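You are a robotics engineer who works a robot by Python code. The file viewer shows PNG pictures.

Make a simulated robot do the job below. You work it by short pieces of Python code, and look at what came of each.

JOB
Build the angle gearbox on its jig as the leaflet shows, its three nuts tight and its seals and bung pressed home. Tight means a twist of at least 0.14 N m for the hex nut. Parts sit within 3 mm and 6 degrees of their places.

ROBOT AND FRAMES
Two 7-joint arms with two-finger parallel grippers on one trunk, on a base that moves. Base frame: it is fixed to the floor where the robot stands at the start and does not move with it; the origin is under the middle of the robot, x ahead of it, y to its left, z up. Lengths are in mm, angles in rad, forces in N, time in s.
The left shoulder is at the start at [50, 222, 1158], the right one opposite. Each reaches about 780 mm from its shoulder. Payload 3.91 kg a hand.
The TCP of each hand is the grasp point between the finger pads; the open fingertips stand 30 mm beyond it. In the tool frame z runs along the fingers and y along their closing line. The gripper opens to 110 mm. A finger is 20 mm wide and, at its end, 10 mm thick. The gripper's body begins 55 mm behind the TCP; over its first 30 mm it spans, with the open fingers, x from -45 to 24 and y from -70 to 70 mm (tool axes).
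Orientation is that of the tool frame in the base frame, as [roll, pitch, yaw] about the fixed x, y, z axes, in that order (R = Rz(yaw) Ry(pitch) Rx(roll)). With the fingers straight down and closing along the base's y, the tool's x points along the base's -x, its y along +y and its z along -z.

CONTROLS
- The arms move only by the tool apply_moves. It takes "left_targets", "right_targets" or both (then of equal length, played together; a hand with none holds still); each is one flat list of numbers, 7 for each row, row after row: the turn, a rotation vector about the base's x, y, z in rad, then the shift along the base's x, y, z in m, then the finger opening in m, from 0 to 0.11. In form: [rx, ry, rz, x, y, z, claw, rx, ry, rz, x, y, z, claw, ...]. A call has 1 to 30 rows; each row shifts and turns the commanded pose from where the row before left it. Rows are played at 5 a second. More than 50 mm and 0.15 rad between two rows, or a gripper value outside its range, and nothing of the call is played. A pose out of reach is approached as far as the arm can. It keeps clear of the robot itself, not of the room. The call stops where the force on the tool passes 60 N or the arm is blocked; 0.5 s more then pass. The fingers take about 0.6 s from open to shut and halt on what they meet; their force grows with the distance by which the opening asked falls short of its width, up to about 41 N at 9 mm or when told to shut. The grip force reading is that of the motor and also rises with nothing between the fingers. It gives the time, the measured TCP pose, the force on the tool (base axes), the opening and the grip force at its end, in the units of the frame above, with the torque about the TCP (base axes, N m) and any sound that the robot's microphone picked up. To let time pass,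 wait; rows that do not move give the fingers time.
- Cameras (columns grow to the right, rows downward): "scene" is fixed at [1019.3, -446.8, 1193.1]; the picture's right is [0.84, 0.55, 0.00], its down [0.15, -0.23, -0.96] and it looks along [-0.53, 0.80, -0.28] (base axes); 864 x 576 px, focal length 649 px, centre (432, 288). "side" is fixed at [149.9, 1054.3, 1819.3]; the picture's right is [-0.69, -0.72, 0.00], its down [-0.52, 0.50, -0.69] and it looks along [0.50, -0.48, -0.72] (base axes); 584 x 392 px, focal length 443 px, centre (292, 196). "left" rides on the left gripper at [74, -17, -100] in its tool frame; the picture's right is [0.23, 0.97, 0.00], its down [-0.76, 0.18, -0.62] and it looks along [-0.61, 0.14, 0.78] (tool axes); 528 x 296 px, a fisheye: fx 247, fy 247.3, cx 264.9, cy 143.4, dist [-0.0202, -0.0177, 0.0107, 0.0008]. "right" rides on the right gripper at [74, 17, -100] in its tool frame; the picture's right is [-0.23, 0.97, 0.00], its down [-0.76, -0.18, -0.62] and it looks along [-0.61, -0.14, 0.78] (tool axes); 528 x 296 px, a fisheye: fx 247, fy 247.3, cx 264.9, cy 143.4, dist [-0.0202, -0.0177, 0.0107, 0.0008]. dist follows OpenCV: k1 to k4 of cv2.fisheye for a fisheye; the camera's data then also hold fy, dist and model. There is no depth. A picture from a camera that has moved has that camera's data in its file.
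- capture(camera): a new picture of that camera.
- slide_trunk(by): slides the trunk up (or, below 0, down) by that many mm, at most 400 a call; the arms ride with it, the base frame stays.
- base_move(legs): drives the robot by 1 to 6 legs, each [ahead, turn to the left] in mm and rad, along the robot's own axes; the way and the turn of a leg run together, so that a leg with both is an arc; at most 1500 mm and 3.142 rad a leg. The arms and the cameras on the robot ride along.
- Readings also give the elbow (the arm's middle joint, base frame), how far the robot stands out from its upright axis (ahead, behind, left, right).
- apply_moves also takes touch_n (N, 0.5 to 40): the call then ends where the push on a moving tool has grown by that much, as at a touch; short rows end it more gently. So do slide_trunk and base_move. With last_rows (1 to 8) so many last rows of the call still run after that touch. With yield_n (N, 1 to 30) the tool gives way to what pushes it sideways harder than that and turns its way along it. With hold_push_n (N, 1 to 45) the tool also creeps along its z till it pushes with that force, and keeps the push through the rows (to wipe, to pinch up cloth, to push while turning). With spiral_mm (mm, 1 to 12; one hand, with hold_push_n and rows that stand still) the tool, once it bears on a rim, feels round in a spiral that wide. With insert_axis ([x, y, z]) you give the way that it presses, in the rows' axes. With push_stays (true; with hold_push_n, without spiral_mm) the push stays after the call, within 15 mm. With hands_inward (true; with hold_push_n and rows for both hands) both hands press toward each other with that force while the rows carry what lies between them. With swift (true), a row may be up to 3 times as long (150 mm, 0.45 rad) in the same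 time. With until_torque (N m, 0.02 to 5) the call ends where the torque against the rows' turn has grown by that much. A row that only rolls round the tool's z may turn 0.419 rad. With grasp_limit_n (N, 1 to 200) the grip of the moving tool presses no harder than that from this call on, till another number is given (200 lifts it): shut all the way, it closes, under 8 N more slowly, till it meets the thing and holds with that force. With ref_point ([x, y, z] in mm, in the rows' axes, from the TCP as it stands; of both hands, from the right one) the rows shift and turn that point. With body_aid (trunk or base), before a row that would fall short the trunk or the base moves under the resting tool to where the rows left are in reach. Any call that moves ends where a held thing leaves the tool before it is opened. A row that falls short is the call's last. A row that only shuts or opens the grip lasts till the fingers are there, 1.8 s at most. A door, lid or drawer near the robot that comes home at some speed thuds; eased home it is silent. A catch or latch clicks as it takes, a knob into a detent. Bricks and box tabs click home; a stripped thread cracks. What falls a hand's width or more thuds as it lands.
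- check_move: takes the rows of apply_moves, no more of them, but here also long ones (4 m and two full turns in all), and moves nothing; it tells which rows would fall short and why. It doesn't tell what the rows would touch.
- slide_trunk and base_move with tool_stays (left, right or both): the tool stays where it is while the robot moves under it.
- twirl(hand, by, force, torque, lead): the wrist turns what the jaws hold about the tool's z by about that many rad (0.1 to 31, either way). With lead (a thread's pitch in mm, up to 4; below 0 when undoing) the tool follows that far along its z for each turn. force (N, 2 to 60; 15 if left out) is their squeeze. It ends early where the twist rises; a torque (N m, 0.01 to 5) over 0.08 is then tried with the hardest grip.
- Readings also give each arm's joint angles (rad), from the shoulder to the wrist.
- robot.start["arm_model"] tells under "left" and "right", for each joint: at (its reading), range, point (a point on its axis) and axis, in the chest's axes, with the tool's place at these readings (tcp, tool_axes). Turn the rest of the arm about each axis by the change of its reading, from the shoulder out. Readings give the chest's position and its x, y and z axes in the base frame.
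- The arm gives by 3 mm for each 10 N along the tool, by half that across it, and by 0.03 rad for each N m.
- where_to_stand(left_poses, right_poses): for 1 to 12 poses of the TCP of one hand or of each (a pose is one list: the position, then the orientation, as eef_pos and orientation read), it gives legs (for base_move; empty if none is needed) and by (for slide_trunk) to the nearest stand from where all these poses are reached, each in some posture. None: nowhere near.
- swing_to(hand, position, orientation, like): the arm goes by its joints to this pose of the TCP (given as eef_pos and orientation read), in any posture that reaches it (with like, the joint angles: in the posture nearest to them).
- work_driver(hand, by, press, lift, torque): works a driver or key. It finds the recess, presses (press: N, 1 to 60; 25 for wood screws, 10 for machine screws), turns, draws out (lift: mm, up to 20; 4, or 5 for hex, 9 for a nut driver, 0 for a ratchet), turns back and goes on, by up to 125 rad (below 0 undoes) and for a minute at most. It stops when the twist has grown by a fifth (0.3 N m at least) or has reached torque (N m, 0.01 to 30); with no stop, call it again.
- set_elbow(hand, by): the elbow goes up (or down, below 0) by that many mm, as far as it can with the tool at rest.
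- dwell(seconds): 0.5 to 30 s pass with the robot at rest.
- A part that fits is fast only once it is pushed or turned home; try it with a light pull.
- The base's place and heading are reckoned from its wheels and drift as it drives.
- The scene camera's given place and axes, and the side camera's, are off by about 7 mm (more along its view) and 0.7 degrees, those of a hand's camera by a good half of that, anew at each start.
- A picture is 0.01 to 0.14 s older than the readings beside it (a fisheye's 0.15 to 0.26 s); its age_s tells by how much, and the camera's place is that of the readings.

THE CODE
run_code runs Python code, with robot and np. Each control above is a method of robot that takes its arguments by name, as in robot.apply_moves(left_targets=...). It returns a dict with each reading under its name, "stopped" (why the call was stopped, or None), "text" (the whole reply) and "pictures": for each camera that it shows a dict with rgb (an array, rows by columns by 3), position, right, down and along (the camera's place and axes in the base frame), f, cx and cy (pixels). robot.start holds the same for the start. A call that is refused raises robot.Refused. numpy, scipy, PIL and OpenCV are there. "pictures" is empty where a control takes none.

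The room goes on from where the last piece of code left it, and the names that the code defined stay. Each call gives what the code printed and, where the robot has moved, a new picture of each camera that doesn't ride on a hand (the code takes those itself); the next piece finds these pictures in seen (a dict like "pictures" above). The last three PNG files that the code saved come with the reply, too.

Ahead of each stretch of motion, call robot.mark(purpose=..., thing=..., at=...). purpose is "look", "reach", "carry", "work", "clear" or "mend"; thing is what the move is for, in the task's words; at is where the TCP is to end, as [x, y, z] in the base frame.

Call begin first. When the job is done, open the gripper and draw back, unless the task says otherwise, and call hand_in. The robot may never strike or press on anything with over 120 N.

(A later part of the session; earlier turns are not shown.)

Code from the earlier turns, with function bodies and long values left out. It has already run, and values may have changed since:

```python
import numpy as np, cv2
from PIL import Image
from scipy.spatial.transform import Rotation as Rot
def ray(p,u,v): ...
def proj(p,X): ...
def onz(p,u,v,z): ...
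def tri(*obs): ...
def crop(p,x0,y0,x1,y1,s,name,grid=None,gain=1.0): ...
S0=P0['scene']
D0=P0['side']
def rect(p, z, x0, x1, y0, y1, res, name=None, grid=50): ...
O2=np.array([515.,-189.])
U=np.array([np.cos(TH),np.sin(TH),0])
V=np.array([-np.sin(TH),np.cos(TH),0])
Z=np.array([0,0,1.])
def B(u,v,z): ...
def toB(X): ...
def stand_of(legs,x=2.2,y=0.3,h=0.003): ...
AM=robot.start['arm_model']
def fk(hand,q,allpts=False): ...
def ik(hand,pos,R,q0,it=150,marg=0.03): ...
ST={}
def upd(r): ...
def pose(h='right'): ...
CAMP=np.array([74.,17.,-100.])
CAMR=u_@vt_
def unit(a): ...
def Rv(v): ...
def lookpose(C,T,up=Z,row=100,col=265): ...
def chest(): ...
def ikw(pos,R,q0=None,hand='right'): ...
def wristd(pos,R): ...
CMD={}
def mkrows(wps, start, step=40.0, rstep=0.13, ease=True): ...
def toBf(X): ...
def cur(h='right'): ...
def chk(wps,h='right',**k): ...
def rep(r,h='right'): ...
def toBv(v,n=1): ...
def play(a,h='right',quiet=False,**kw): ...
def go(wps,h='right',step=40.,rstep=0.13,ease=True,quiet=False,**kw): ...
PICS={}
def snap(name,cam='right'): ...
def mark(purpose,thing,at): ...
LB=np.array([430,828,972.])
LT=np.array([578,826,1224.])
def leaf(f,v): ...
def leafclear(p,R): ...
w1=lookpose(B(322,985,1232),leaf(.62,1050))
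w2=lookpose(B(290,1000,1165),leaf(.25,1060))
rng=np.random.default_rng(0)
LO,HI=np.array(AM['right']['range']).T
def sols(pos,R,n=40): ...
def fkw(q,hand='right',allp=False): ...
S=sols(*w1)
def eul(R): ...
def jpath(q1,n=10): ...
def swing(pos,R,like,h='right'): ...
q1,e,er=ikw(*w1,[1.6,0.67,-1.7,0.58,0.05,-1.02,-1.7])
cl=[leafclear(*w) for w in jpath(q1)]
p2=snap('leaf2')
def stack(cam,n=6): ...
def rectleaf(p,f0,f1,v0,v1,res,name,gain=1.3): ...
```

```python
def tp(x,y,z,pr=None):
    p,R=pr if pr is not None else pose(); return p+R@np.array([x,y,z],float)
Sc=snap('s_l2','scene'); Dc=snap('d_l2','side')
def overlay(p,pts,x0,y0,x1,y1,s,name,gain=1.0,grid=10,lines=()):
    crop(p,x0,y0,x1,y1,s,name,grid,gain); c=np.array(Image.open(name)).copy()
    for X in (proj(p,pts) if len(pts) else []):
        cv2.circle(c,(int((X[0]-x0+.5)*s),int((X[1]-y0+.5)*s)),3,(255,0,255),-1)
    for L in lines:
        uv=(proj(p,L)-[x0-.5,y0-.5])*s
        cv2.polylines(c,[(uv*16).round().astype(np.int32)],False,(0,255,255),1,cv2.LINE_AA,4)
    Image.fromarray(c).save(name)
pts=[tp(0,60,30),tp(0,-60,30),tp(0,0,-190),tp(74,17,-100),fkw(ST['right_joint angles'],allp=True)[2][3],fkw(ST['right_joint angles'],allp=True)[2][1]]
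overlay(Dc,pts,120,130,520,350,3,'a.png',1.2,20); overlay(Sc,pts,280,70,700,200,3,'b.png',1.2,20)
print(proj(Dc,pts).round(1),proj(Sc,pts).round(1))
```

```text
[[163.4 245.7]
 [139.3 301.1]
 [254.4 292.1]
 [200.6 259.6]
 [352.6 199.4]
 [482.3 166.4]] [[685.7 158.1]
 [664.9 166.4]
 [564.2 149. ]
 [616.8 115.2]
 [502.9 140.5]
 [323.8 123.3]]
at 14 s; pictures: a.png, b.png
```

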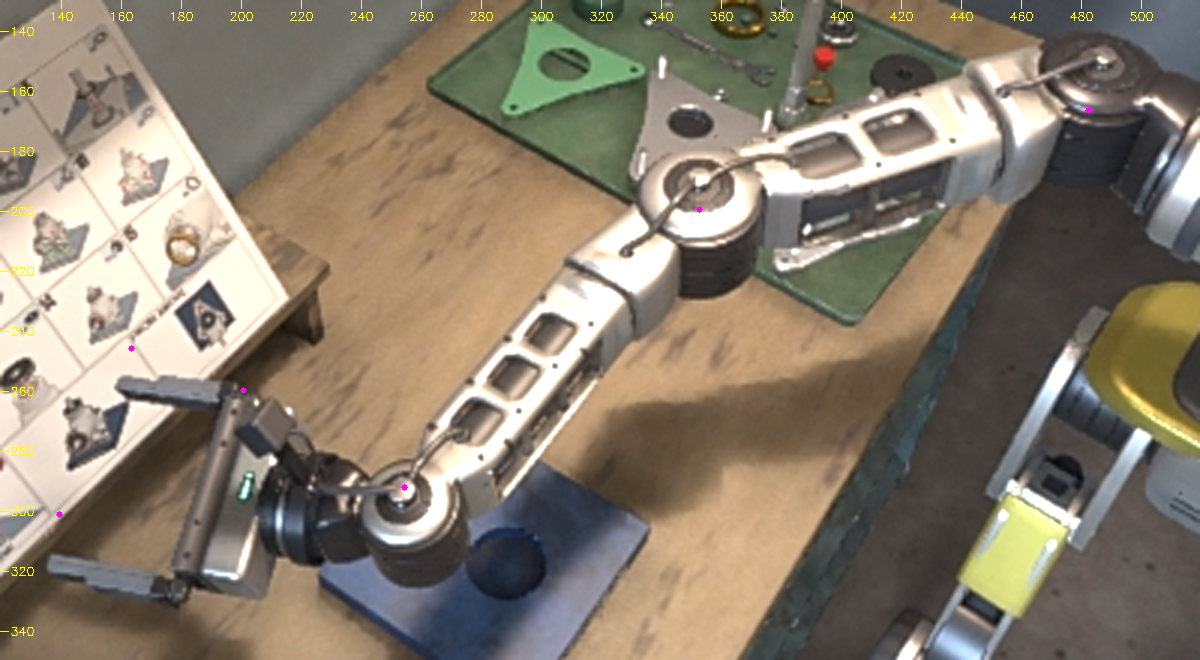

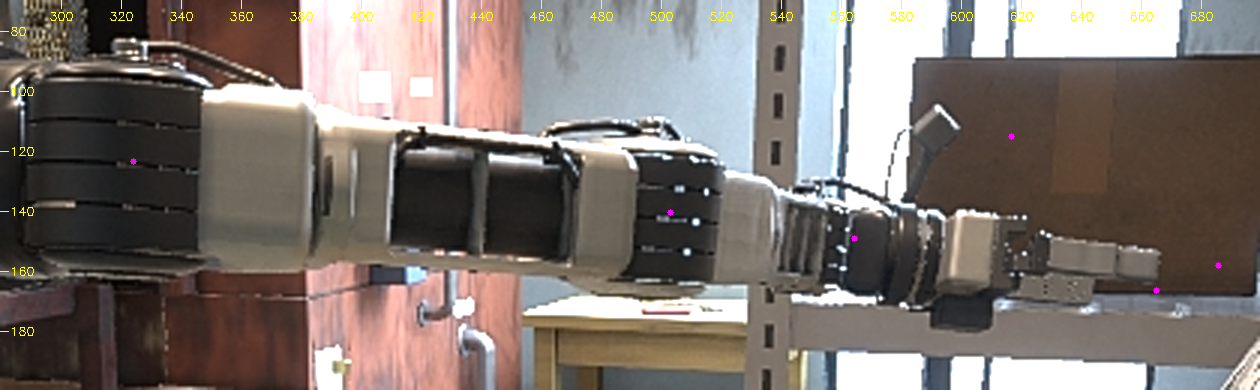

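```python
from scipy.optimize import least_squares
S1=PICS['leaf1']['tcp']
obsW=[(tp(0,60,30),(665,157.5),(159.5,258)),(tp(0,-60,30),(643.5,166),(136.5,317)),
      (tp(0,60,30,S1),(694,112),(133.5,216)),(tp(0,-60,30,S1),(670,126),(109,277)),
      (fkw(ST['right_joint angles'],allp=True)[2][1],(320,125),(483.5,165))]
C0=np.array([159.2,192.4,0])
def o2w(x,X): return Rv([0,0,x[2]])@(X-C0)+C0+np.array([x[0],x[1],0])
def res(x):
    return np.concatenate([np.r_[proj(S0,o2w(x,X))[0]-a,proj(D0,o2w(x,X))[0]-b] for X,a,b in obsW])
s=least_squares(res,[0,0,0.05]); print(s.x,res(s.x).round(1).reshape(-1,4))
xd=s.x; Rw=Rv([0,0,-xd[2]])
def w2o(X): return Rw@(np.array(X,float)-C0-np.array([xd[0],xd[1],0]))+C0
FIX={}
for n,p in(('scene',S0),('side',D0)):
    FIX[n]=dict(position=w2o(p['position']),right=Rw@p['right'],down=Rw@p['down'],along=Rw@p['along'],f=p['f'],cx=p['cx'],cy=p['cy'])
O2=w2o([515,-189,0])[:2]; TH=0.197-xd[2]; U=np.array([np.cos(TH),np.sin(TH),0]); V=np.array([-np.sin(TH),np.cos(TH),0])
def fx(p,n): q=dict(p); q.update(FIX[n]); return q
S0w,D0w=S0,D0; S0=fx(S0w,'scene'); D0=fx(D0w,'side')
_snap=snap
def snap(name,cam='right',n=4):
    p=_snap(name,cam)
    if n>1: p['rgb']=((p['rgb'].astype(np.float32)+stack(cam,n-1)*(n-1))/n).round().astype(np.uint8)
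    if cam in FIX: p.update(FIX[cam])
    return p
x,y,h=ST['robot x, y, heading']; print('robot',toB([x,y,0]),h-TH,'shoulder',toB(fkw(ST['right_joint angles'],allp=True)[2][1]),'tcp',toB(pose()[0]))
parts=dict(redb=((292,418),(443.5,165),868),bseal=((356,434),(420.5,154),869),gbear=((430,463),(399,138.5),872),shim=((443,413),(392.5,159.5),868),bung=((441,426),(394,147.5),882),
 rseal=((643,513),(350,119.5),872),shafttop=((464,256),(391,128.5),1010),htop=((420.5,275),(403,173),985),platec=((543.5,366),(349.5,170),885),
 sA=((562.5,323),(333.5,180.5),910),sB=((482.5,347),(375.5,167),910),sC=((590,364),(340,149),910),gA=((693,375),(290.5,165.5),870),gB=((620.5,408),(331,152.5),870),cart=((728,365),(321.5,105.5),960),
 ring=((549,463),(365.5,133),875),jig=((534.5,265.5),(289,318.3),880),pin1=((568,267),(269.5,292),888),pin2=((573,261),(258,307.5),888))
for k,(a,b,z) in parts.items():
    X,e=tri((S0,*a),(D0,*b)); print(k,toB(X),e,toB(onz(S0,*a,z)))
```

```text
[-0.77004279 -6.74366179  0.05242509] [[ 4.  -1.1  4.2  4.5]
 [ 3.8 -1.4  5.3  4.7]
 [ 5.2 -1.5  7.8  5.1]
 [ 6.8 -2.2  5.   2.7]
 [ 3.8 -1.9 -0.5  3.3]]
robot [-276.4  437.7    0. ] 1.4894250863331626 shoulder [ -51.5  467.  1162.5] tcp [ 339.1 1055.3 1078.8]
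redb [ 82.1 161.1 875.4] [2.2, 2.2] [ 70.9 173.3 868. ]
bseal [162.  154.4 876.8] [3.1, 3.1] [151.6 166.7 869. ]
gbear [252.  126.8 880.8] [3.0, 3.0] [243.6 139.5 872. ]
shim [224.8 230.4 876.1] [3.2, 3.2] [216.  244.4 868. ]
bung [241.6 185.3 886.5] [4.6, 4.6] [234.  191.9 882. ]
rseal [437.3 127.6 878.8] [5.4, 5.4] [432.1 134.3 872. ]
shafttop [ 228.1  287.6 1034. ] [5.2, 5.2] [ 189.7  382.2 1010. ]
htop [137.2 381.  980.4] [4.6, 4.6] [138.9 365.3 985. ]
platec [303.9 366.2 889.8] [6.1, 6.1] [296.3 373.4 885. ]
sA [307.6 457.9 915.3] [6.6, 6.6] [299.4 467.4 910. ]
sB [236.1 334.2 915. ] [4.8, 4.8] [227.8 344.4 910. ]
sC [363.1 327.1 917.4] [6.4, 6.4] [355.2 339.7 910. ]
gA [471.4 442.8 876.2] [7.2, 7.2] [465.2 449.6 870. ]
gB [399.9 315.8 876.8] [6.5, 6.5] [393.1 324.6 870. ]
cart [492.7 235.  974.2] [7.1, 7.1] [488.7 262.7 960. ]
ring [354.  167.  882.2] [6.1, 6.1] [346.2 175.7 875. ]
jig [172.1 877.9 881.8] [6.8, 6.8] [165.3 878.3 880. ]
pin1 [244.3 852.9 892.5] [9.0, 9.0] [234.4 859.3 888. ]
pin2 [243.2 901.8 892.7] [7.3, 7.3] [234.5 911.3 888. ]
at 14 s; pictures: none, as the robot has not moved
```

```python
def E(a): a=np.radians(a); return np.cos(a)*U+np.sin(a)*V
def TR(psi,tau=0.):
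    t=np.radians(tau); z=-Z*np.cos(t)+E(psi)*np.sin(t); x=E(psi)*np.cos(t)+Z*np.sin(t)
    return np.stack([x,np.cross(z,x),z],1)
def angs(R):
    psi=np.degrees(np.arctan2(R[:,1]@U,-(R[:,1]@V))); # azimuth from the closing line
    return round(psi,2),round(np.degrees(np.arctan2(R[:,2]@E(psi),-R[2,2])),2),round(np.degrees(np.arcsin(R[2,1])),2)
def ikchk(wps,**k):
    a,pp=mkrows(wps,cur(),**k); q=np.array(ST['right_joint angles']); worst=0; Q=[]
    for p,R,g in pp:
        q,e,er=ikw(p,R,q); worst=max(worst,e+er*100); Q.append(q)
    Q=np.array(Q); print('rows',len(a),'worst',round(worst,1),'qend',q.round(2),'margin',np.minimum(Q-LO,HI-Q).min(0).round(2),'maxwd',round(max(wristd(p,R) for p,R,g in pp)))
    return worst
print(angs(TR(-20,20)),angs(pose()[1]))
wa=(B(185,875,975),TR(-15,22)); wb=(B(205,790,1000),TR(-45,0)); wc=(B(335,395,1040),TR(-63,0))
if ikchk([wa,wb,wc])<2:
    mark('reach','cover plate',B(335,386,907))
    go([wa]); snap('jig1')
    if not ST['stopped']: go([wb]); snap('jig2')
    if not ST['stopped']: go([wc]); snap('tray1')
    Image.fromarray(np.vstack([cv2.resize(PICS[k]['rgb'][:215],None,fx=2,fy=2,interpolation=cv2.INTER_CUBIC) for k in('jig1','jig2','tray1')])).save('a.png')
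```

```text
(np.float64(-20.0), np.float64(20.0), np.float64(0.0)) (np.float64(23.22), np.float64(83.4), np.float64(12.9))
rows 30 worst 0.2 qend [ 1.57  2.54 -1.35  1.78  1.62 -1.79 -1.3 ] margin [1.4  0.03 1.05 0.5  0.92 0.03 1.28] maxwd 559
t 16.3 tcp [183.4 874.3 976.1] F [-0.6  0.3 -0.4] T [0.02 0.03 0.  ] gap 110.2 gf 0.1 q [ 1.23  1.   -1.11  1.5   1.04 -1.94 -1.02] right joints allow a turn about the tool's z of: [4.014, -1.92]
t 17.8 tcp [ 205.6  789.6 1001.4] F [-0.2 -0.2  0.1] T [ 0.01  0.01 -0.01] gap 110.2 gf 0.1 q [ 1.08  1.41 -0.93  1.72  1.52 -1.73 -0.58] right joints allow a turn about the tool's z of: [3.491, -2.443]
t 20.5 tcp [ 333.6  394.6 1040.1] F [-0.3  0.1 -0.1] T [-0.02 -0.02  0.01] gap 110.2 gf 0.1 q [ 1.43  2.56 -1.36  1.78  1.72 -1.68 -1.31] right joints allow a turn about the tool's z of: [4.189, -1.571]
at 20 s; pictures: scene, side, a.png
```

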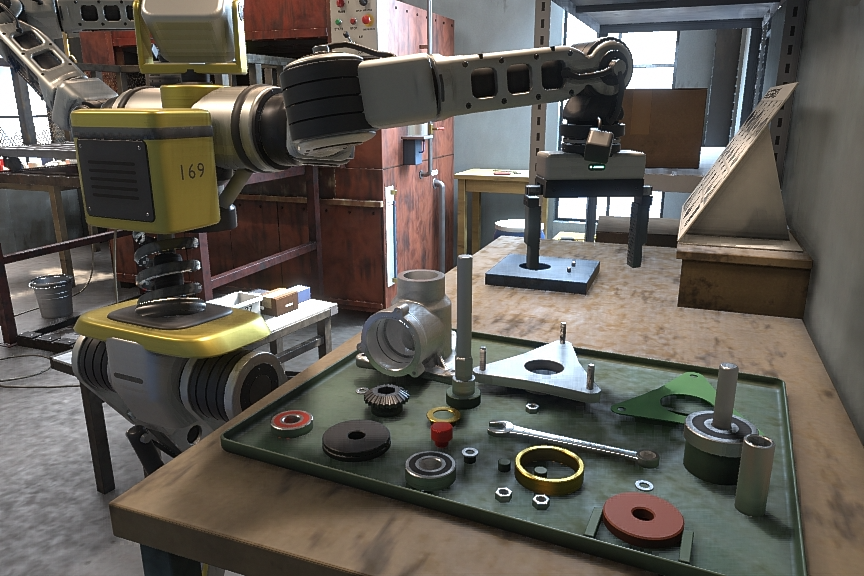

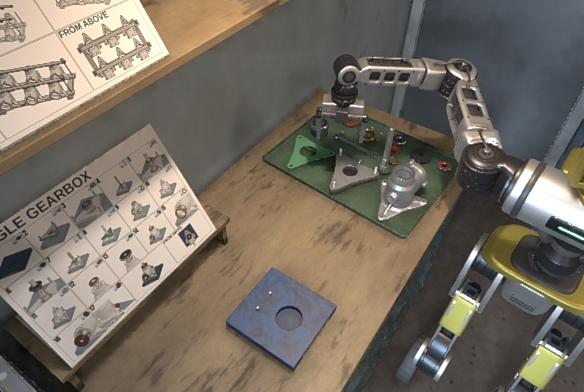

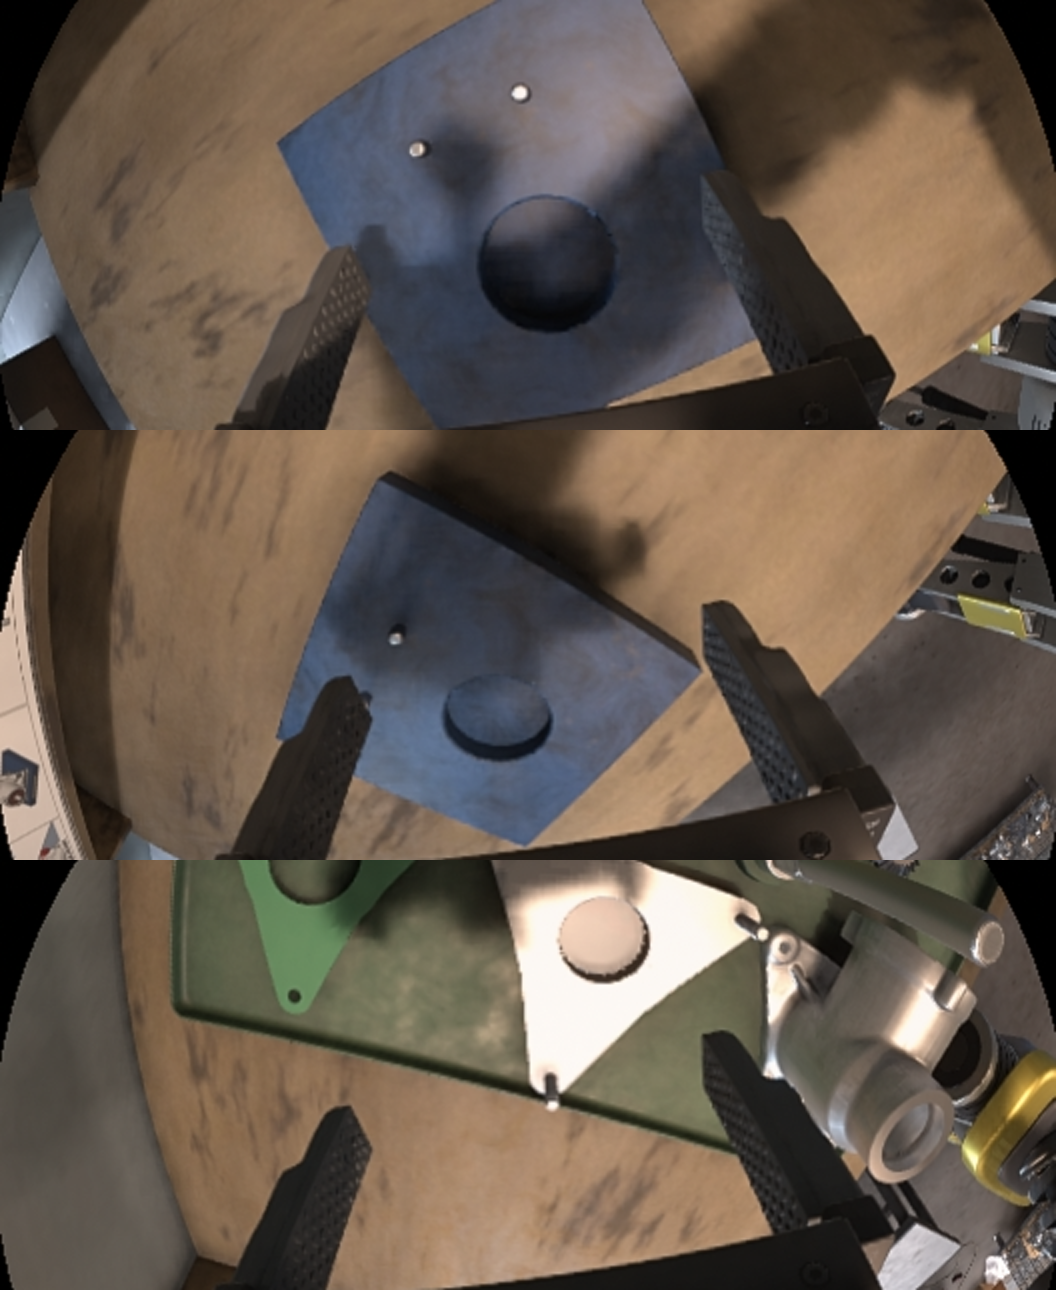

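```python
CAL=dict(p=CAMP.copy(),R=CAMR.copy())
def recal(p,cal=None):
    cal=cal or CAL
    if 'tcp' not in p: return p
    t,R=p['tcp']; Rc=R@cal['R']; q=dict(p); q.update(position=t+R@cal['p'],right=Rc[:,0],down=Rc[:,1],along=Rc[:,2]); return q
for k in('jig1','jig2','tray1'):
    p=PICS[k]; q=recal(p); print(np.round(p['position']-q['position'],2),np.round(p['along']-q['along'],4))
def fingerlines(p):
    g=p['gap']/2; L=[]
    for s in(1,-1):
        L.append([tp(x,s*g,z,p['tcp']) for x,z in [(10,-50),(10,-25),(10,0),(10,30),(-10,30),(-10,0),(-10,-25),(-10,-50)]])
        L.append([tp(10,s*g,30,p['tcp']),tp(10,s*(g+10),30,p['tcp'])])
    return L
p=recal(PICS['tray1'])
overlay(p,[],110,110,200,215,7,'a.png',2.5,10,fingerlines(p)); overlay(p,[],335,75,425,180,7,'b.png',2.5,10,fingerlines(p))
Image.fromarray(np.hstack([np.array(Image.open('a.png')),np.array(Image.open('b.png'))])).save('c.png')
import os; os.remove('a.png'); os.remove('b.png')
```

```text
[-0.77 -0.47  0.21] [ 0.0015  0.0004 -0.0003]
[1.44 0.22 1.9 ] [-0.0019 -0.0027 -0.0007]
[-1.08  0.32  1.11] [ 0.0037 -0.001  -0.0019]
at 20 s; pictures: c.png
```

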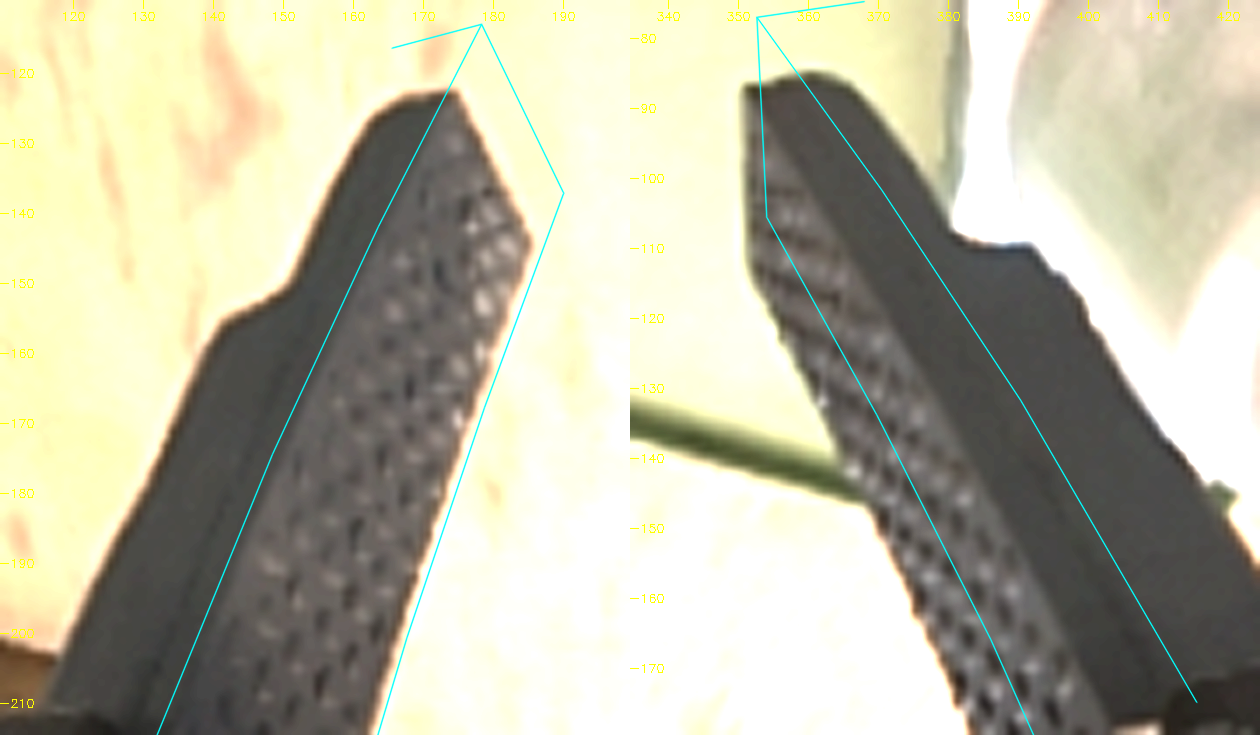

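```python
def tcp_from(p):
    Rc=np.stack([p['right'],p['down'],p['along']],1); u_,s_,vt_=np.linalg.svd(Rc); R=(u_@vt_)@CAMR.T
    return np.array(p['position'])-R@CAMP,R
for k in('leaf1','leaf2','jig1','jig2','tray1'): PICS[k]['tcp']=tcp_from(PICS[k])
def snap(name,cam='right',n=4):
    ps=[robot.capture(camera=cam)['pictures'][cam] for i in range(n+(cam=='right'))][-n:]
    p=dict(ps[-1]); p['rgb']=np.mean([q['rgb'] for q in ps],0).round().astype(np.uint8)
    if cam=='right':
        p['tcp']=tcp_from(p); p['gap']=ST['right_finger_gap']; p['q']=np.array(ST['right_joint angles'])
        p['drift']=float(np.linalg.norm(ps[0]['position']-ps[-1]['position']))
    if cam in FIX: p.update(FIX[cam])
    PICS[name]=p
    return recal(p) if cam=='right' else p
p=snap('tray1b'); print(p['drift'],toB(p['tcp'][0]),toB(PICS['tray1']['tcp'][0]),toB(CMD['right'][0]),angs(p['tcp'][1]),angs(PICS['tray1']['tcp'][1]))
def rectB(p,z,u0,u1,v0,v1,res,name=None,grid=20,gain=1.0,circles=(),interp=cv2.INTER_CUBIC):
    us=np.arange(u1,u0,-res); vs=np.arange(v1,v0,-res); UU,VV=np.meshgrid(us,vs,indexing='ij')
    X=np.array([O2[0],O2[1],z])+UU[...,None]*U+VV[...,None]*V
    uv=proj(p,X.reshape(-1,3)).reshape(*UU.shape,2).astype(np.float32)
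    im=cv2.remap(p['rgb'],uv[...,0],uv[...,1],interp); im=np.clip(im*gain,0,255).astype(np.uint8).copy()
    if grid:
        for x in np.arange(np.ceil(u0/grid)*grid,u1,grid):
            Y=int(round((u1-x)/res)); cv2.line(im,(0,Y),(10,Y),(255,255,0),1); cv2.putText(im,str(int(x)),(12,Y+4),0,0.4,(255,255,0),1)
        for y in np.arange(np.ceil(v0/grid)*grid,v1,grid):
            Xx=int(round((v1-y)/res)); cv2.line(im,(Xx,0),(Xx,10),(255,255,0),1); cv2.putText(im,str(int(y)),(Xx-12,22),0,0.4,(255,255,0),1)
    for cu,cv_,r in circles:
        cv2.circle(im,(int(round((v1-cv_)/res*16)),int(round((u1-cu)/res*16))),int(round(r/res*16)),(0,255,255),1,cv2.LINE_AA,4)
    if name: Image.fromarray(im).save(name)
    return im
ims=[rectB(q,856,-20,520,430,1130,1.0,grid=50,gain=1.3) for q in(recal(PICS['jig1']),recal(PICS['jig2']),recal(PICS['tray1b']),D0)]
Image.fromarray(np.vstack([np.hstack(ims[:2]),np.hstack(ims[2:])])).save('a.png')
```

```text
0.0 [ 333.   394.9 1041. ] [ 333.   394.9 1041. ] [ 335.  395. 1040.] (np.float64(-63.57), np.float64(-0.03), np.float64(-0.13)) (np.float64(-63.57), np.float64(-0.03), np.float64(-0.13))
at 20 s; pictures: a.png
```

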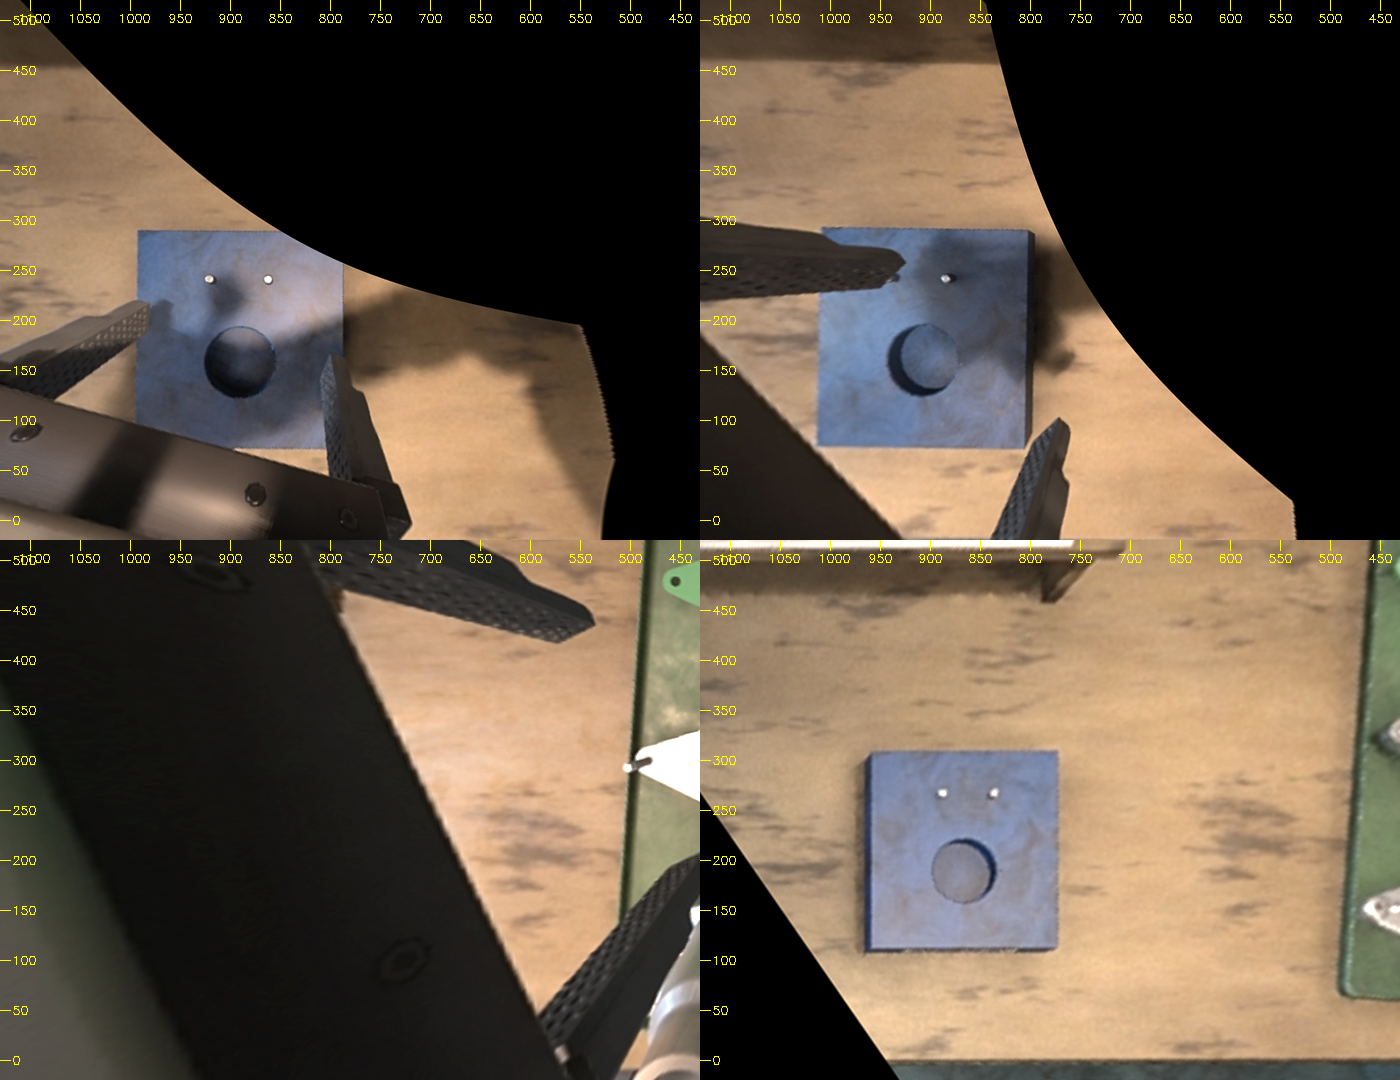

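```python
def patches(items,name,hw=9,s=10,cols=7,gain=1.3):
    tiles=[]
    for lab,p,(u,v) in items:
        u0,v0=int(round(u)),int(round(v)); im=cv2.copyMakeBorder(p['rgb'],hw,hw,hw,hw,cv2.BORDER_CONSTANT)[v0:v0+2*hw+1,u0:u0+2*hw+1]
        c=cv2.resize(im,None,fx=s,fy=s,interpolation=cv2.INTER_CUBIC).astype(np.float32); c=np.clip(255*(np.clip(c,0,255)/255)**(1/gain),0,255).astype(np.uint8).copy()
        X,Y=int((u-u0+hw+.5)*s),int((v-v0+hw+.5)*s)
        cv2.drawMarker(c,(X,Y),(255,0,255),cv2.MARKER_CROSS,12,1); cv2.putText(c,'%s %.1f,%.1f'%(lab,u,v),(2,12),0,0.42,(255,255,0),1)
        tiles.append(cv2.copyMakeBorder(c,0,200-c.shape[0] if c.shape[0]<200 else 0,0,200-c.shape[1] if c.shape[1]<200 else 0,cv2.BORDER_CONSTANT))
    while len(tiles)%cols: tiles.append(np.zeros_like(tiles[0]))
    Image.fromarray(np.vstack([np.hstack(tiles[i:i+cols]) for i in range(0,len(tiles),cols)])).save(name)
PICS['S0']=S0; PICS['D0']=D0
OBS=[('J1','jig1',138.3,71.3),('P2','jig1',208.3,74.3),('P1','jig1',259.8,45.8),
('J1','jig2',137.8,153.3),('J2','jig2',188.8,23.3),('J3','jig2',349.3,121.3),('J4','jig2',262.8,207.5),('P1','jig2',197.5,104),
('J1','S0',599,261),('J2','S0',586,282.3),('J3','S0',484.8,273),('J4','S0',511,253.3),('P1','S0',568,267.3),('P2','S0',572.7,261),
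('J1','D0',226.5,320.5),('J2','D0',273,267.3),('J3','D0',335.7,304.3),('J4','D0',292.5,366.5),('P1','D0',269.5,291.5),('P2','D0',258.2,307.3),
('sA','tray1b',275.7,122.3),('sB','tray1b',381.3,36.3),('gA','tray1b',146.8,67.5),('sh','tray1b',493.5,41),('ht','tray1b',454.5,138.3),('pc','tray1b',301.7,39.3),
('sA','S0',563,322),('sB','S0',482.5,346),('gA','S0',693,374.6),('sh','S0',464,256),('ht','S0',420.5,274.7),('pc','S0',543.3,366),
('sA','D0',333.5,180.3),('sB','D0',375.6,166.5),('gA','D0',290.3,165),('sh','D0',391,128.2),('ht','D0',403,172.7),('pc','D0',349.3,169.8)]
patches([(a+k[:4],PICS[k],(u,v)) for a,k,u,v in OBS],'a.png')
```

```text
at 20 s; pictures: a.png
```

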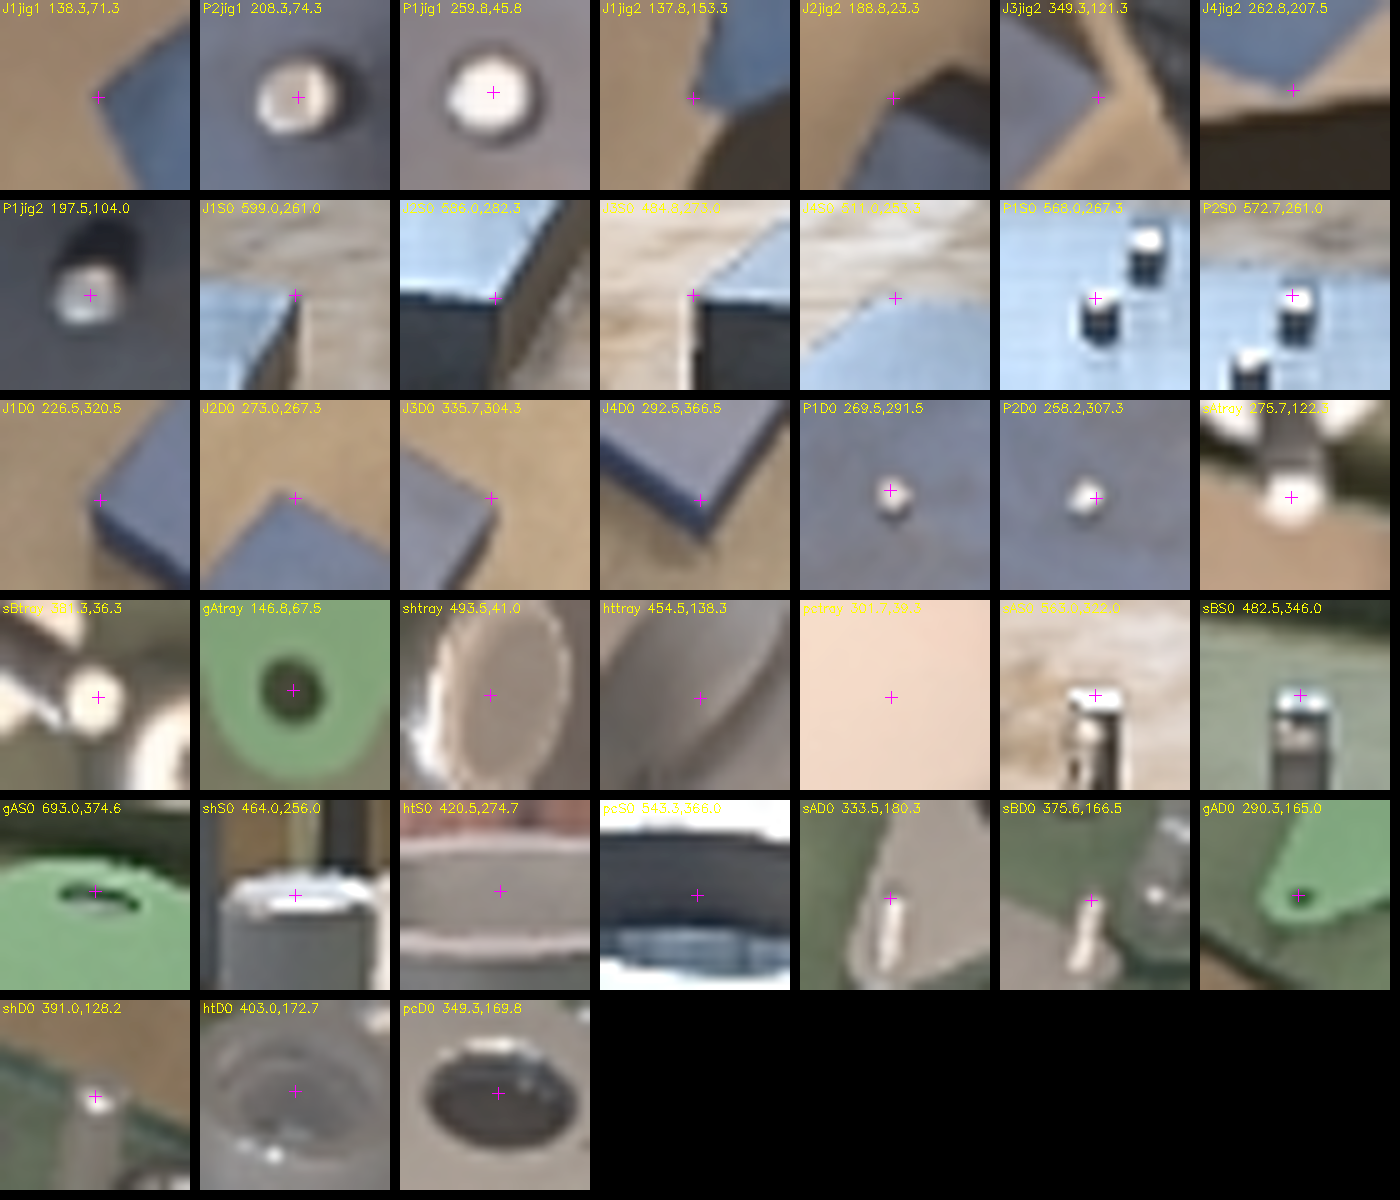

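```python
OBS=[('J1','jig1',138.2,71.2),('P2','jig1',208.1,74.4),('P1','jig1',259.6,46.1),
('J1','jig2',137.7,153.7),('J2','jig2',189.0,23.6),('J3','jig2',350.8,120.7),('J4','jig2',262.6,208.0),('P1','jig2',197.3,103.9),
('J1','S0',599.5,260.6),('J2','S0',586.2,282.4),('J3','S0',484.9,273),('J4','S0',510,252.8),('P1','S0',568.3,267.4),('P2','S0',573.1,261.2),
('J1','D0',225.3,320.6),('J2','D0',271.8,266.7),('J3','D0',336.4,305.3),('J4','D0',292.9,367.7),('P1','D0',269.8,291.9),('P2','D0',257.2,307.3),
('sA','tray1b',275.7,122.5),('sB','tray1b',381.0,36.6),('gA','tray1b',146.8,67.5),('sh','tray1b',494.8,40.5),('ht','tray1b',454.5,138.3),('pc','tray1b',301.7,39.3),
('sA','S0',563.1,322.3),('sB','S0',482.7,346.5),('gA','S0',693.4,375.2),('sh','S0',464.4,255.9),('ht','S0',420.5,275.1),('pc','S0',543.5,366),
('sA','D0',333.6,180.6),('sB','D0',375.7,166.7),('gA','D0',290.5,165.1),('sh','D0',391,128.3),('ht','D0',402.7,172.9),('pc','D0',349.6,170)]
FOBS=[((10,-55.1,30),174.6,122.4),((-10,-55.1,30),185.5,143.9),((10,55.1,30),350.6,86.9),((-10,55.1,30),351.5,112.8)]
def view(k):
    p=PICS[k]
    if 'tcp' in p: return recal(p)
    q=dict(p); q.update(FIX['scene' if p['rgb'].shape[0]==576 else 'side']); return q
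def hp(im):
    g=np.log(im.astype(np.float32).mean(2)+5); return cv2.GaussianBlur(g,(0,0),1.0)-cv2.GaussianBlur(g,(0,0),7)
def planematch(ka,kb,z,cells,hw=30,sr=22,thr=0.7):
    out=[]; pa,pb=view(ka),view(kb)
    for u,v in cells:
        A=rectB(pa,z,u-hw-.5,u+hw,v-hw-.5,v+hw,1.0,grid=0); Bm=rectB(pb,z,u-hw-sr-.5,u+hw+sr,v-hw-sr-.5,v+hw+sr,1.0,grid=0)
        wood=lambda I:((I[...,0]>I[...,2]*1.15)&(I[...,0]>50)).mean()
        if wood(A)<0.97: continue
        m=cv2.matchTemplate(hp(Bm),hp(A),cv2.TM_CCOEFF_NORMED); i,j=np.unravel_index(m.argmax(),m.shape)
        if m[i,j]<thr or min(i,j)==0 or max(i,j)>=2*sr: continue
        if wood(Bm[i:i+2*hw+1,j:j+2*hw+1])<0.97: continue
        di=.5*(m[i-1,j]-m[i+1,j])/(m[i-1,j]-2*m[i,j]+m[i+1,j]); dj=.5*(m[i,j-1]-m[i,j+1])/(m[i,j-1]-2*m[i,j]+m[i,j+1])
        du,dv=-(i+di-sr),-(j+dj-sr); nm='w%s%s%d_%d'%(ka,kb,u,v)
        out+=[(nm,ka,*proj(pa,B(u,v,z))[0]),(nm,kb,*proj(pb,B(u+du,v+dv,z))[0])]
    return out
cells=[(u,v) for u in range(40,470,45) for v in range(540,1200,45)]
WO=[]
for ka,kb in[('jig1','jig2'),('jig1','D0'),('jig2','D0'),('tray1b','D0')]:
    o=planematch(ka,kb,856,cells); print(ka,kb,len(o)//2); WO+=o
FIX0={k:dict(v) for k,v in FIX.items()}
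def dcam(c,x):
    R=Rv(x[3:6]); q=dict(c); q.update(position=np.array(c['position'])+x[:3],right=R@c['right'],down=R@c['down'],along=R@c['along']); return q
def BA(obs,fobs,extra=None):
    names=sorted(set(o[0] for o in obs)); ks=sorted(set(o[1] for o in obs)); hk=[k for k in ks if 'tcp' in PICS[k]]
    X0=[]
    for n in names:
        oo=[o for o in obs if o[0]==n]
        X0.append(onz(view(oo[0][1]),oo[0][2],oo[0][3],856) if n[0]=='w' else tri(*[(view(o[1]),o[2],o[3]) for o in oo])[0])
    X0=np.array(X0); isw=np.array([n[0]=='w' for n in names]); nh=len(hk)
    byk={k:([names.index(o[0]) for o in obs if o[1]==k],np.array([o[2:4] for o in obs if o[1]==k])) for k in ks}
    def unpack(x):
        cal=dict(p=CAMP+x[:3],R=Rv(x[3:6])@CAMR); fx_={'scene':dcam(FIX0['scene'],x[6:12]),'side':dcam(FIX0['side'],x[12:18])}
        return cal,fx_,x[18],x[19:19+6*nh].reshape(-1,6),X0+x[19+6*nh:].reshape(-1,3)
    def res(x,parts=False):
        cal,fx_,zb,dp,X=unpack(x); r={}
        for k in ks:
            if k in hk:
                t,R=PICS[k]['tcp']; d=dp[hk.index(k)]; p=dict(PICS[k]); p['tcp']=(t+d[:3],Rv(d[3:])@R); p=recal(p,cal)
            else: p=fx_['scene' if PICS[k]['rgb'].shape[0]==576 else 'side']
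            idx,uv=byk[k]; r[k]=((proj(p,X[idx])-uv)/np.where(isw[idx],0.6,0.4)[:,None]).ravel()
        p=dict(PICS['tray1b']); p['tcp']=(np.zeros(3),np.eye(3)); p=recal(p,cal)
        r['fing']=((proj(p,[f[0] for f in fobs])-np.array([f[1:] for f in fobs]))/0.7).ravel()
        r['plane']=(X[isw,2]-856-zb)/0.1
        r['prior']=np.r_[x[:3]/4,x[3:6]/0.007,x[6:9]/12,x[9:12]/0.015,x[12:15]/12,x[15:18]/0.015,(dp/[.4,.4,.4,.002,.002,.002]).ravel()]
        if extra: r['extra']=extra(dict(zip(names,X)),zb)
        return r if parts else np.concatenate(list(r.values()))
    n=19+6*nh+3*len(names); sc=np.ones(n); sc[3:6]=sc[9:12]=sc[15:18]=0.003
    for i in range(nh): sc[19+6*i+3:19+6*i+6]=0.003
    s=least_squares(res,np.zeros(n),x_scale=sc,loss='soft_l1',f_scale=1.5,max_nfev=40)
    cal,fx_,zb,dp,X=unpack(s.x); r=res(s.x,True)
    cov=np.linalg.inv(s.jac.T@s.jac)
    print({k:round(float(np.sqrt(np.mean(v**2))),2) for k,v in r.items()}); print('cam',s.x[:6].round(4),'sd',np.sqrt(np.diag(cov))[:6].round(4),'zb',round(856+zb,2),np.sqrt(cov[18,18]).round(2)); print('fing',(r['fing']*.7).round(1)); print('dp',dp.round(4)); print('fix',s.x[6:18].round(3))
    return cal,fx_,{n:x for n,x in zip(names,X) if n[0]!='w'}
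def ex(P,zb): return np.array([P['J1'][2]-P['J2'][2],P['J2'][2]-P['J3'][2],P['J3'][2]-P['J4'][2],P['P1'][2]-P['P2'][2],P['sA'][2]-P['sB'][2]])/0.1
cal,fx_,PT=BA(OBS+WO,FOBS,ex)
for k,v in PT.items(): print(k,toB(v))
```

```text
jig1 jig2 7
jig1 D0 10
jig2 D0 25
tray1b D0 9
{'D0': 0.39, 'S0': 0.82, 'jig1': 0.22, 'jig2': 0.34, 'tray1b': 0.51, 'fing': 1.54, 'plane': 0.03, 'prior': 0.81, 'extra': 0.05}
cam [ 3.4405e+00  1.9638e+00  4.4376e+00 -0.0000e+00 -5.0000e-04 -1.3600e-02] sd [0.5866 0.5048 0.6666 0.0023 0.003  0.0029] zb 856.46 1.14
fing [-0.7 -1.8  0.3  0.6 -0.  -0.3 -0.1  2.2]
dp [[ 6.024e-01 -5.090e-02  4.390e-02 -3.000e-04 -1.700e-03 -1.700e-03]
 [-5.317e-01  7.510e-02 -2.803e-01  1.000e-03 -1.400e-03  5.500e-03]
 [-1.910e-02 -1.540e-02  2.169e-01  1.400e-03  1.900e-03  0.000e+00]]
fix [-6.1800e-01 -1.0055e+01  1.1220e+00  2.0000e-03  0.0000e+00 -6.0000e-03
 -7.1480e+00  1.2370e+00  4.6440e+00 -0.0000e+00  9.0000e-03  2.0000e-03]
J1 [283.  971.5 881.5]
J2 [284.2 789.8 881.5]
J3 [ 92.5 790.  881.5]
J4 [ 91.8 972.  881.5]
P1 [240.4 856.  890.3]
P2 [240.  905.7 890.3]
gA [468.1 443.3 871.5]
ht [130.2 385.2 979.1]
pc [298.  369.7 886. ]
sA [302.7 459.6 913.7]
sB [230.3 334.8 913.7]
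sh [ 220.7  290.6 1034.1]
at 20 s; pictures: none, as the robot has not moved
```

```python
FOBS=[((9.2,-55.1,30),174.6,122.4),((-9.2,-55.1,30),185.5,143.9),((9.2,55.1,30),350.6,86.9),((-9.2,55.1,30),351.5,112.8)]
cal,fx_,PT=BA(OBS+WO,FOBS,ex); CAL.update(cal); FIX.update(fx_); S0=view('S0'); D0=view('D0')
def sample(img,uv): 
    uv=uv.astype(np.float32); return cv2.remap(img,uv[...,0],uv[...,1],cv2.INTER_CUBIC)
def edgefind(p,X,Xn,w=3.0,pol=0,chan=None):
    # X model points, Xn points a bit outward; returns edge pixel, unit normal, strength
    a=proj(p,X); t=np.gradient(a,axis=0); n=np.stack([t[:,1],-t[:,0]],1); n/=np.linalg.norm(n,axis=1)[:,None]+1e-9
    n*=np.sign(((proj(p,Xn)-a)*n).sum(1))[:,None]
    s=np.arange(-w-.75,w+.76,0.25); img=p['rgb'].astype(np.float32)
    if chan is not None: img=(img@np.array(chan,np.float32))[...,None].repeat(3,2)
    prof=sample(img,a[:,None,:]+s[None,:,None]*n[:,None,:]); g=prof[:,4:]-prof[:,:-4]; s2=s[2:-2]
    m=np.linalg.norm(g,axis=2) if pol==0 else np.maximum(pol*g.sum(2)/1.732,0)
    i=m[:,1:-1].argmax(1)+1; r=np.arange(len(a)); d=m[r,i-1]-2*m[r,i]+m[r,i+1]
    off=s2[i]+0.25*np.clip(.5*(m[r,i-1]-m[r,i+1])/np.where(np.abs(d)<1e-6,-1e-6,d),-1,1)
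    st=m[r,i]*((i>1)&(i<len(s2)-2))*((a[:,0]>2)&(a[:,1]>2)&(a[:,0]<img.shape[1]-3)&(a[:,1]<img.shape[0]-3))
    return a+off[:,None]*n,n,st
def circ(c,r,a0=0,a1=360,n=72,ax=None):
    t=np.radians(np.linspace(a0,a1,n)); e1,e2=(U,V) if ax is None else ax
    return c+r*(np.cos(t)[:,None]*e1+np.sin(t)[:,None]*e2)
def fitc(views,u,v,z,r,free='uvr',w=(4,2.5,1.5),thr=8,pol=0,chan=None,quiet=False,ax=None):
    # views: key or (key,a0,a1)
    x=dict(u=u,v=v,z=z,r=r); vs=[(k,0,355) if isinstance(k,str) else k for k in views]; ps=[view(k[0]) for k in vs]
    for ww in w:
        Es=[edgefind(p,circ(B(x['u'],x['v'],x['z']),x['r'],k[1],k[2],ax=ax),circ(B(x['u'],x['v'],x['z']),x['r']+1,k[1],k[2],ax=ax),ww,pol,chan) for p,k in zip(ps,vs)]
        def res(y):
            d=dict(x); d.update(zip(free,y)); o=[]
            for p,k,(e,n,st) in zip(ps,vs,Es):
                o.append((((proj(p,circ(B(d['u'],d['v'],d['z']),d['r'],k[1],k[2],ax=ax))-e)*n).sum(1))[st>thr])
            return np.concatenate(o)
        s=least_squares(res,[x[k] for k in free],loss='cauchy',f_scale=0.4); x.update(zip(free,s.x))
    rr=res(s.x)
    if not quiet: print({k:round(float(a),2) for k,a in x.items()},'n',len(rr),'med',np.median(np.abs(rr)).round(2),'inl',(np.abs(rr)<.6).mean().round(2))
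    return np.array([x['u'],x['v'],x['z'],x['r']])
print('pocket'); 
for vs,fr in((['jig1'],'uvr'),(['jig2'],'uvr'),(['jig1','jig2'],'uvzr'),(['S0'],'uvr')): jp=fitc(vs,168,881,881.5,32,fr)
print('bore')
for vs,fr in((['tray1b'],'uvr'),(['S0'],'uvr'),(['tray1b','S0'],'uvzr')): fitc(vs,298,369.7,886,23.5,fr,pol=1)
a=rectB(view('tray1b'),886,200,400,310,490,0.3,circles=[(298,369.7,23.5)]); b=rectB(view('S0'),886,200,400,310,490,0.3,circles=[(298,369.7,23.5)])
Image.fromarray(np.hstack([a,b])).save('a.png')
```

```text
{'D0': 0.39, 'S0': 0.81, 'jig1': 0.22, 'jig2': 0.35, 'tray1b': 0.52, 'fing': 0.7, 'plane': 0.03, 'prior': 0.84, 'extra': 0.04}
cam [ 3.1310e+00  1.9948e+00  4.5620e+00 -6.0000e-04 -1.0000e-04 -1.2000e-02] sd [0.5687 0.4983 0.6196 0.0024 0.003  0.0028] zb 856.3 1.13
fing [-0.3 -0.8 -0.3 -0.3  0.1  0.5  0.   0.9]
dp [[ 6.848e-01 -2.350e-02  4.810e-02 -3.000e-04 -1.700e-03 -1.300e-03]
 [-4.707e-01  6.630e-02 -2.873e-01  1.300e-03 -1.700e-03  6.000e-03]
 [-7.250e-02 -3.390e-02  2.188e-01  1.400e-03  2.200e-03  3.000e-04]]
fix [-1.1590e+00 -1.0186e+01  1.1450e+00  2.0000e-03  1.0000e-03 -7.0000e-03
 -7.5300e+00  1.1460e+00  3.9080e+00  0.0000e+00  8.0000e-03  2.0000e-03]
pocket
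{'u': 167.54, 'v': 880.62, 'z': 881.5, 'r': 31.77} n 64 med 0.21 inl 0.88
{'u': 169.62, 'v': 880.52, 'z': 881.5, 'r': 31.38} n 67 med 0.28 inl 0.82
{'u': 168.59, 'v': 881.31, 'z': 880.63, 'r': 31.24} n 118 med 0.39 inl 0.64
{'u': 168.78, 'v': 878.23, 'z': 881.5, 'r': 30.88} n 72 med 0.12 inl 1.0
bore
{'u': 298.15, 'v': 370.24, 'z': 886.0, 'r': 23.93} n 70 med 0.14 inl 0.97
{'u': 297.95, 'v': 367.61, 'z': 886.0, 'r': 23.52} n 72 med 0.15 inl 1.0
{'u': 297.76, 'v': 370.46, 'z': 884.77, 'r': 23.96} n 142 med 0.19 inl 0.96
at 20 s; pictures: a.png
```

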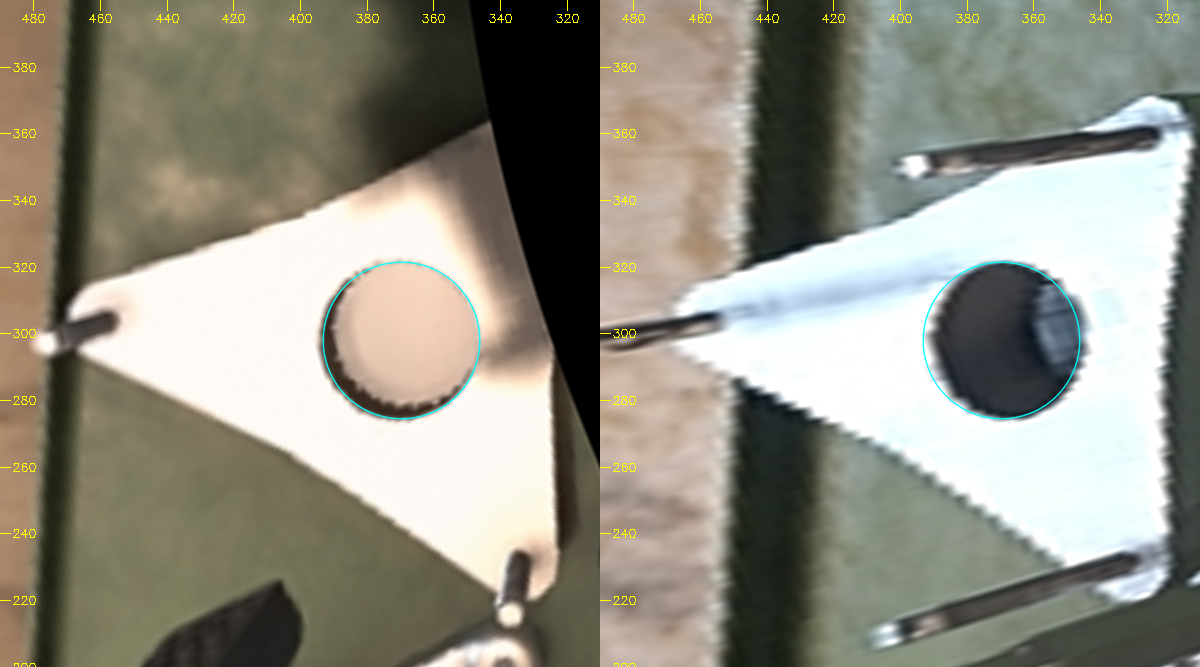

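```python
def meas():
    return tcp_from(robot.capture(camera='right')['pictures']['right'])
def err(show=True):
    t,R=meas(); c=cur(); dp=t-c[0]; dr=Rot.from_matrix(R@c[1].T).as_rotvec()
    if show: print('meas',toB(t),np.round(angs(R),2),'err',toBv(dp),toBv(dr,4))
    return dp,dr
PC=np.array([298,370.])
g_pl=B(*(PC+33.85*np.array([np.cos(np.radians(26)),np.sin(np.radians(26))])),905); R_pl=TR(-64)
w=(g_pl+45*Z,R_pl,46)
ikchk([w,(g_pl,R_pl)])
mark('reach','cover plate',g_pl); go([w],step=25); err()
p=snap('plate1')
for z in (884,885,886): fitc(['plate1'],298,369.7,z,23.5,'uvr',pol=1)
fitc(['plate1','tray1b'],298,369.7,885,23.5,'uvzr',pol=1)
overlay(p,[],130,0,460,215,3.5,'a.png',1.0,20,fingerlines(p)+[circ(B(298,370,885),23.6)])
```

```text
rows 4 worst 57.6 qend [ 1.21  2.51 -1.83  1.8   1.77 -1.05 -1.33] margin [0.98 0.03 0.73 0.7  1.06 0.03 1.66] maxwd 395
t 21.7 tcp [332.4 386.9 972.3] F [ 0.7 -0.2  0.3] T [0.   0.   0.03] gap 52.7 gf 0.1 q [ 2.07  2.56 -1.48  1.81  1.23 -2.01 -1.38] right hand out of reach, approached as far as the arm can: row 4 (row 4: joint 2, 6 at its end (1 is at the shoulder); short by 11.0 mm and 0.0 rad) | right joints allow a turn about the tool's z of: [4.363, -1.571]
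meas [331.4 389.  972.5] [-6.401e+01 -1.900e-01 -2.000e-02] err [ 3.   4.1 22.5] [ 0.0031  0.0011 -0.0003]
{'u': 298.09, 'v': 372.68, 'z': 884.0, 'r': 22.07} n 42 med 0.44 inl 0.67
{'u': 298.35, 'v': 372.5, 'z': 885.0, 'r': 22.04} n 40 med 0.4 inl 0.62
{'u': 296.91, 'v': 374.66, 'z': 886.0, 'r': 23.81} n 62 med 0.22 inl 0.9
{'u': 297.94, 'v': 370.46, 'z': 884.98, 'r': 24.07} n 90 med 0.17 inl 0.86
at 22 s; pictures: scene, side, a.png
```

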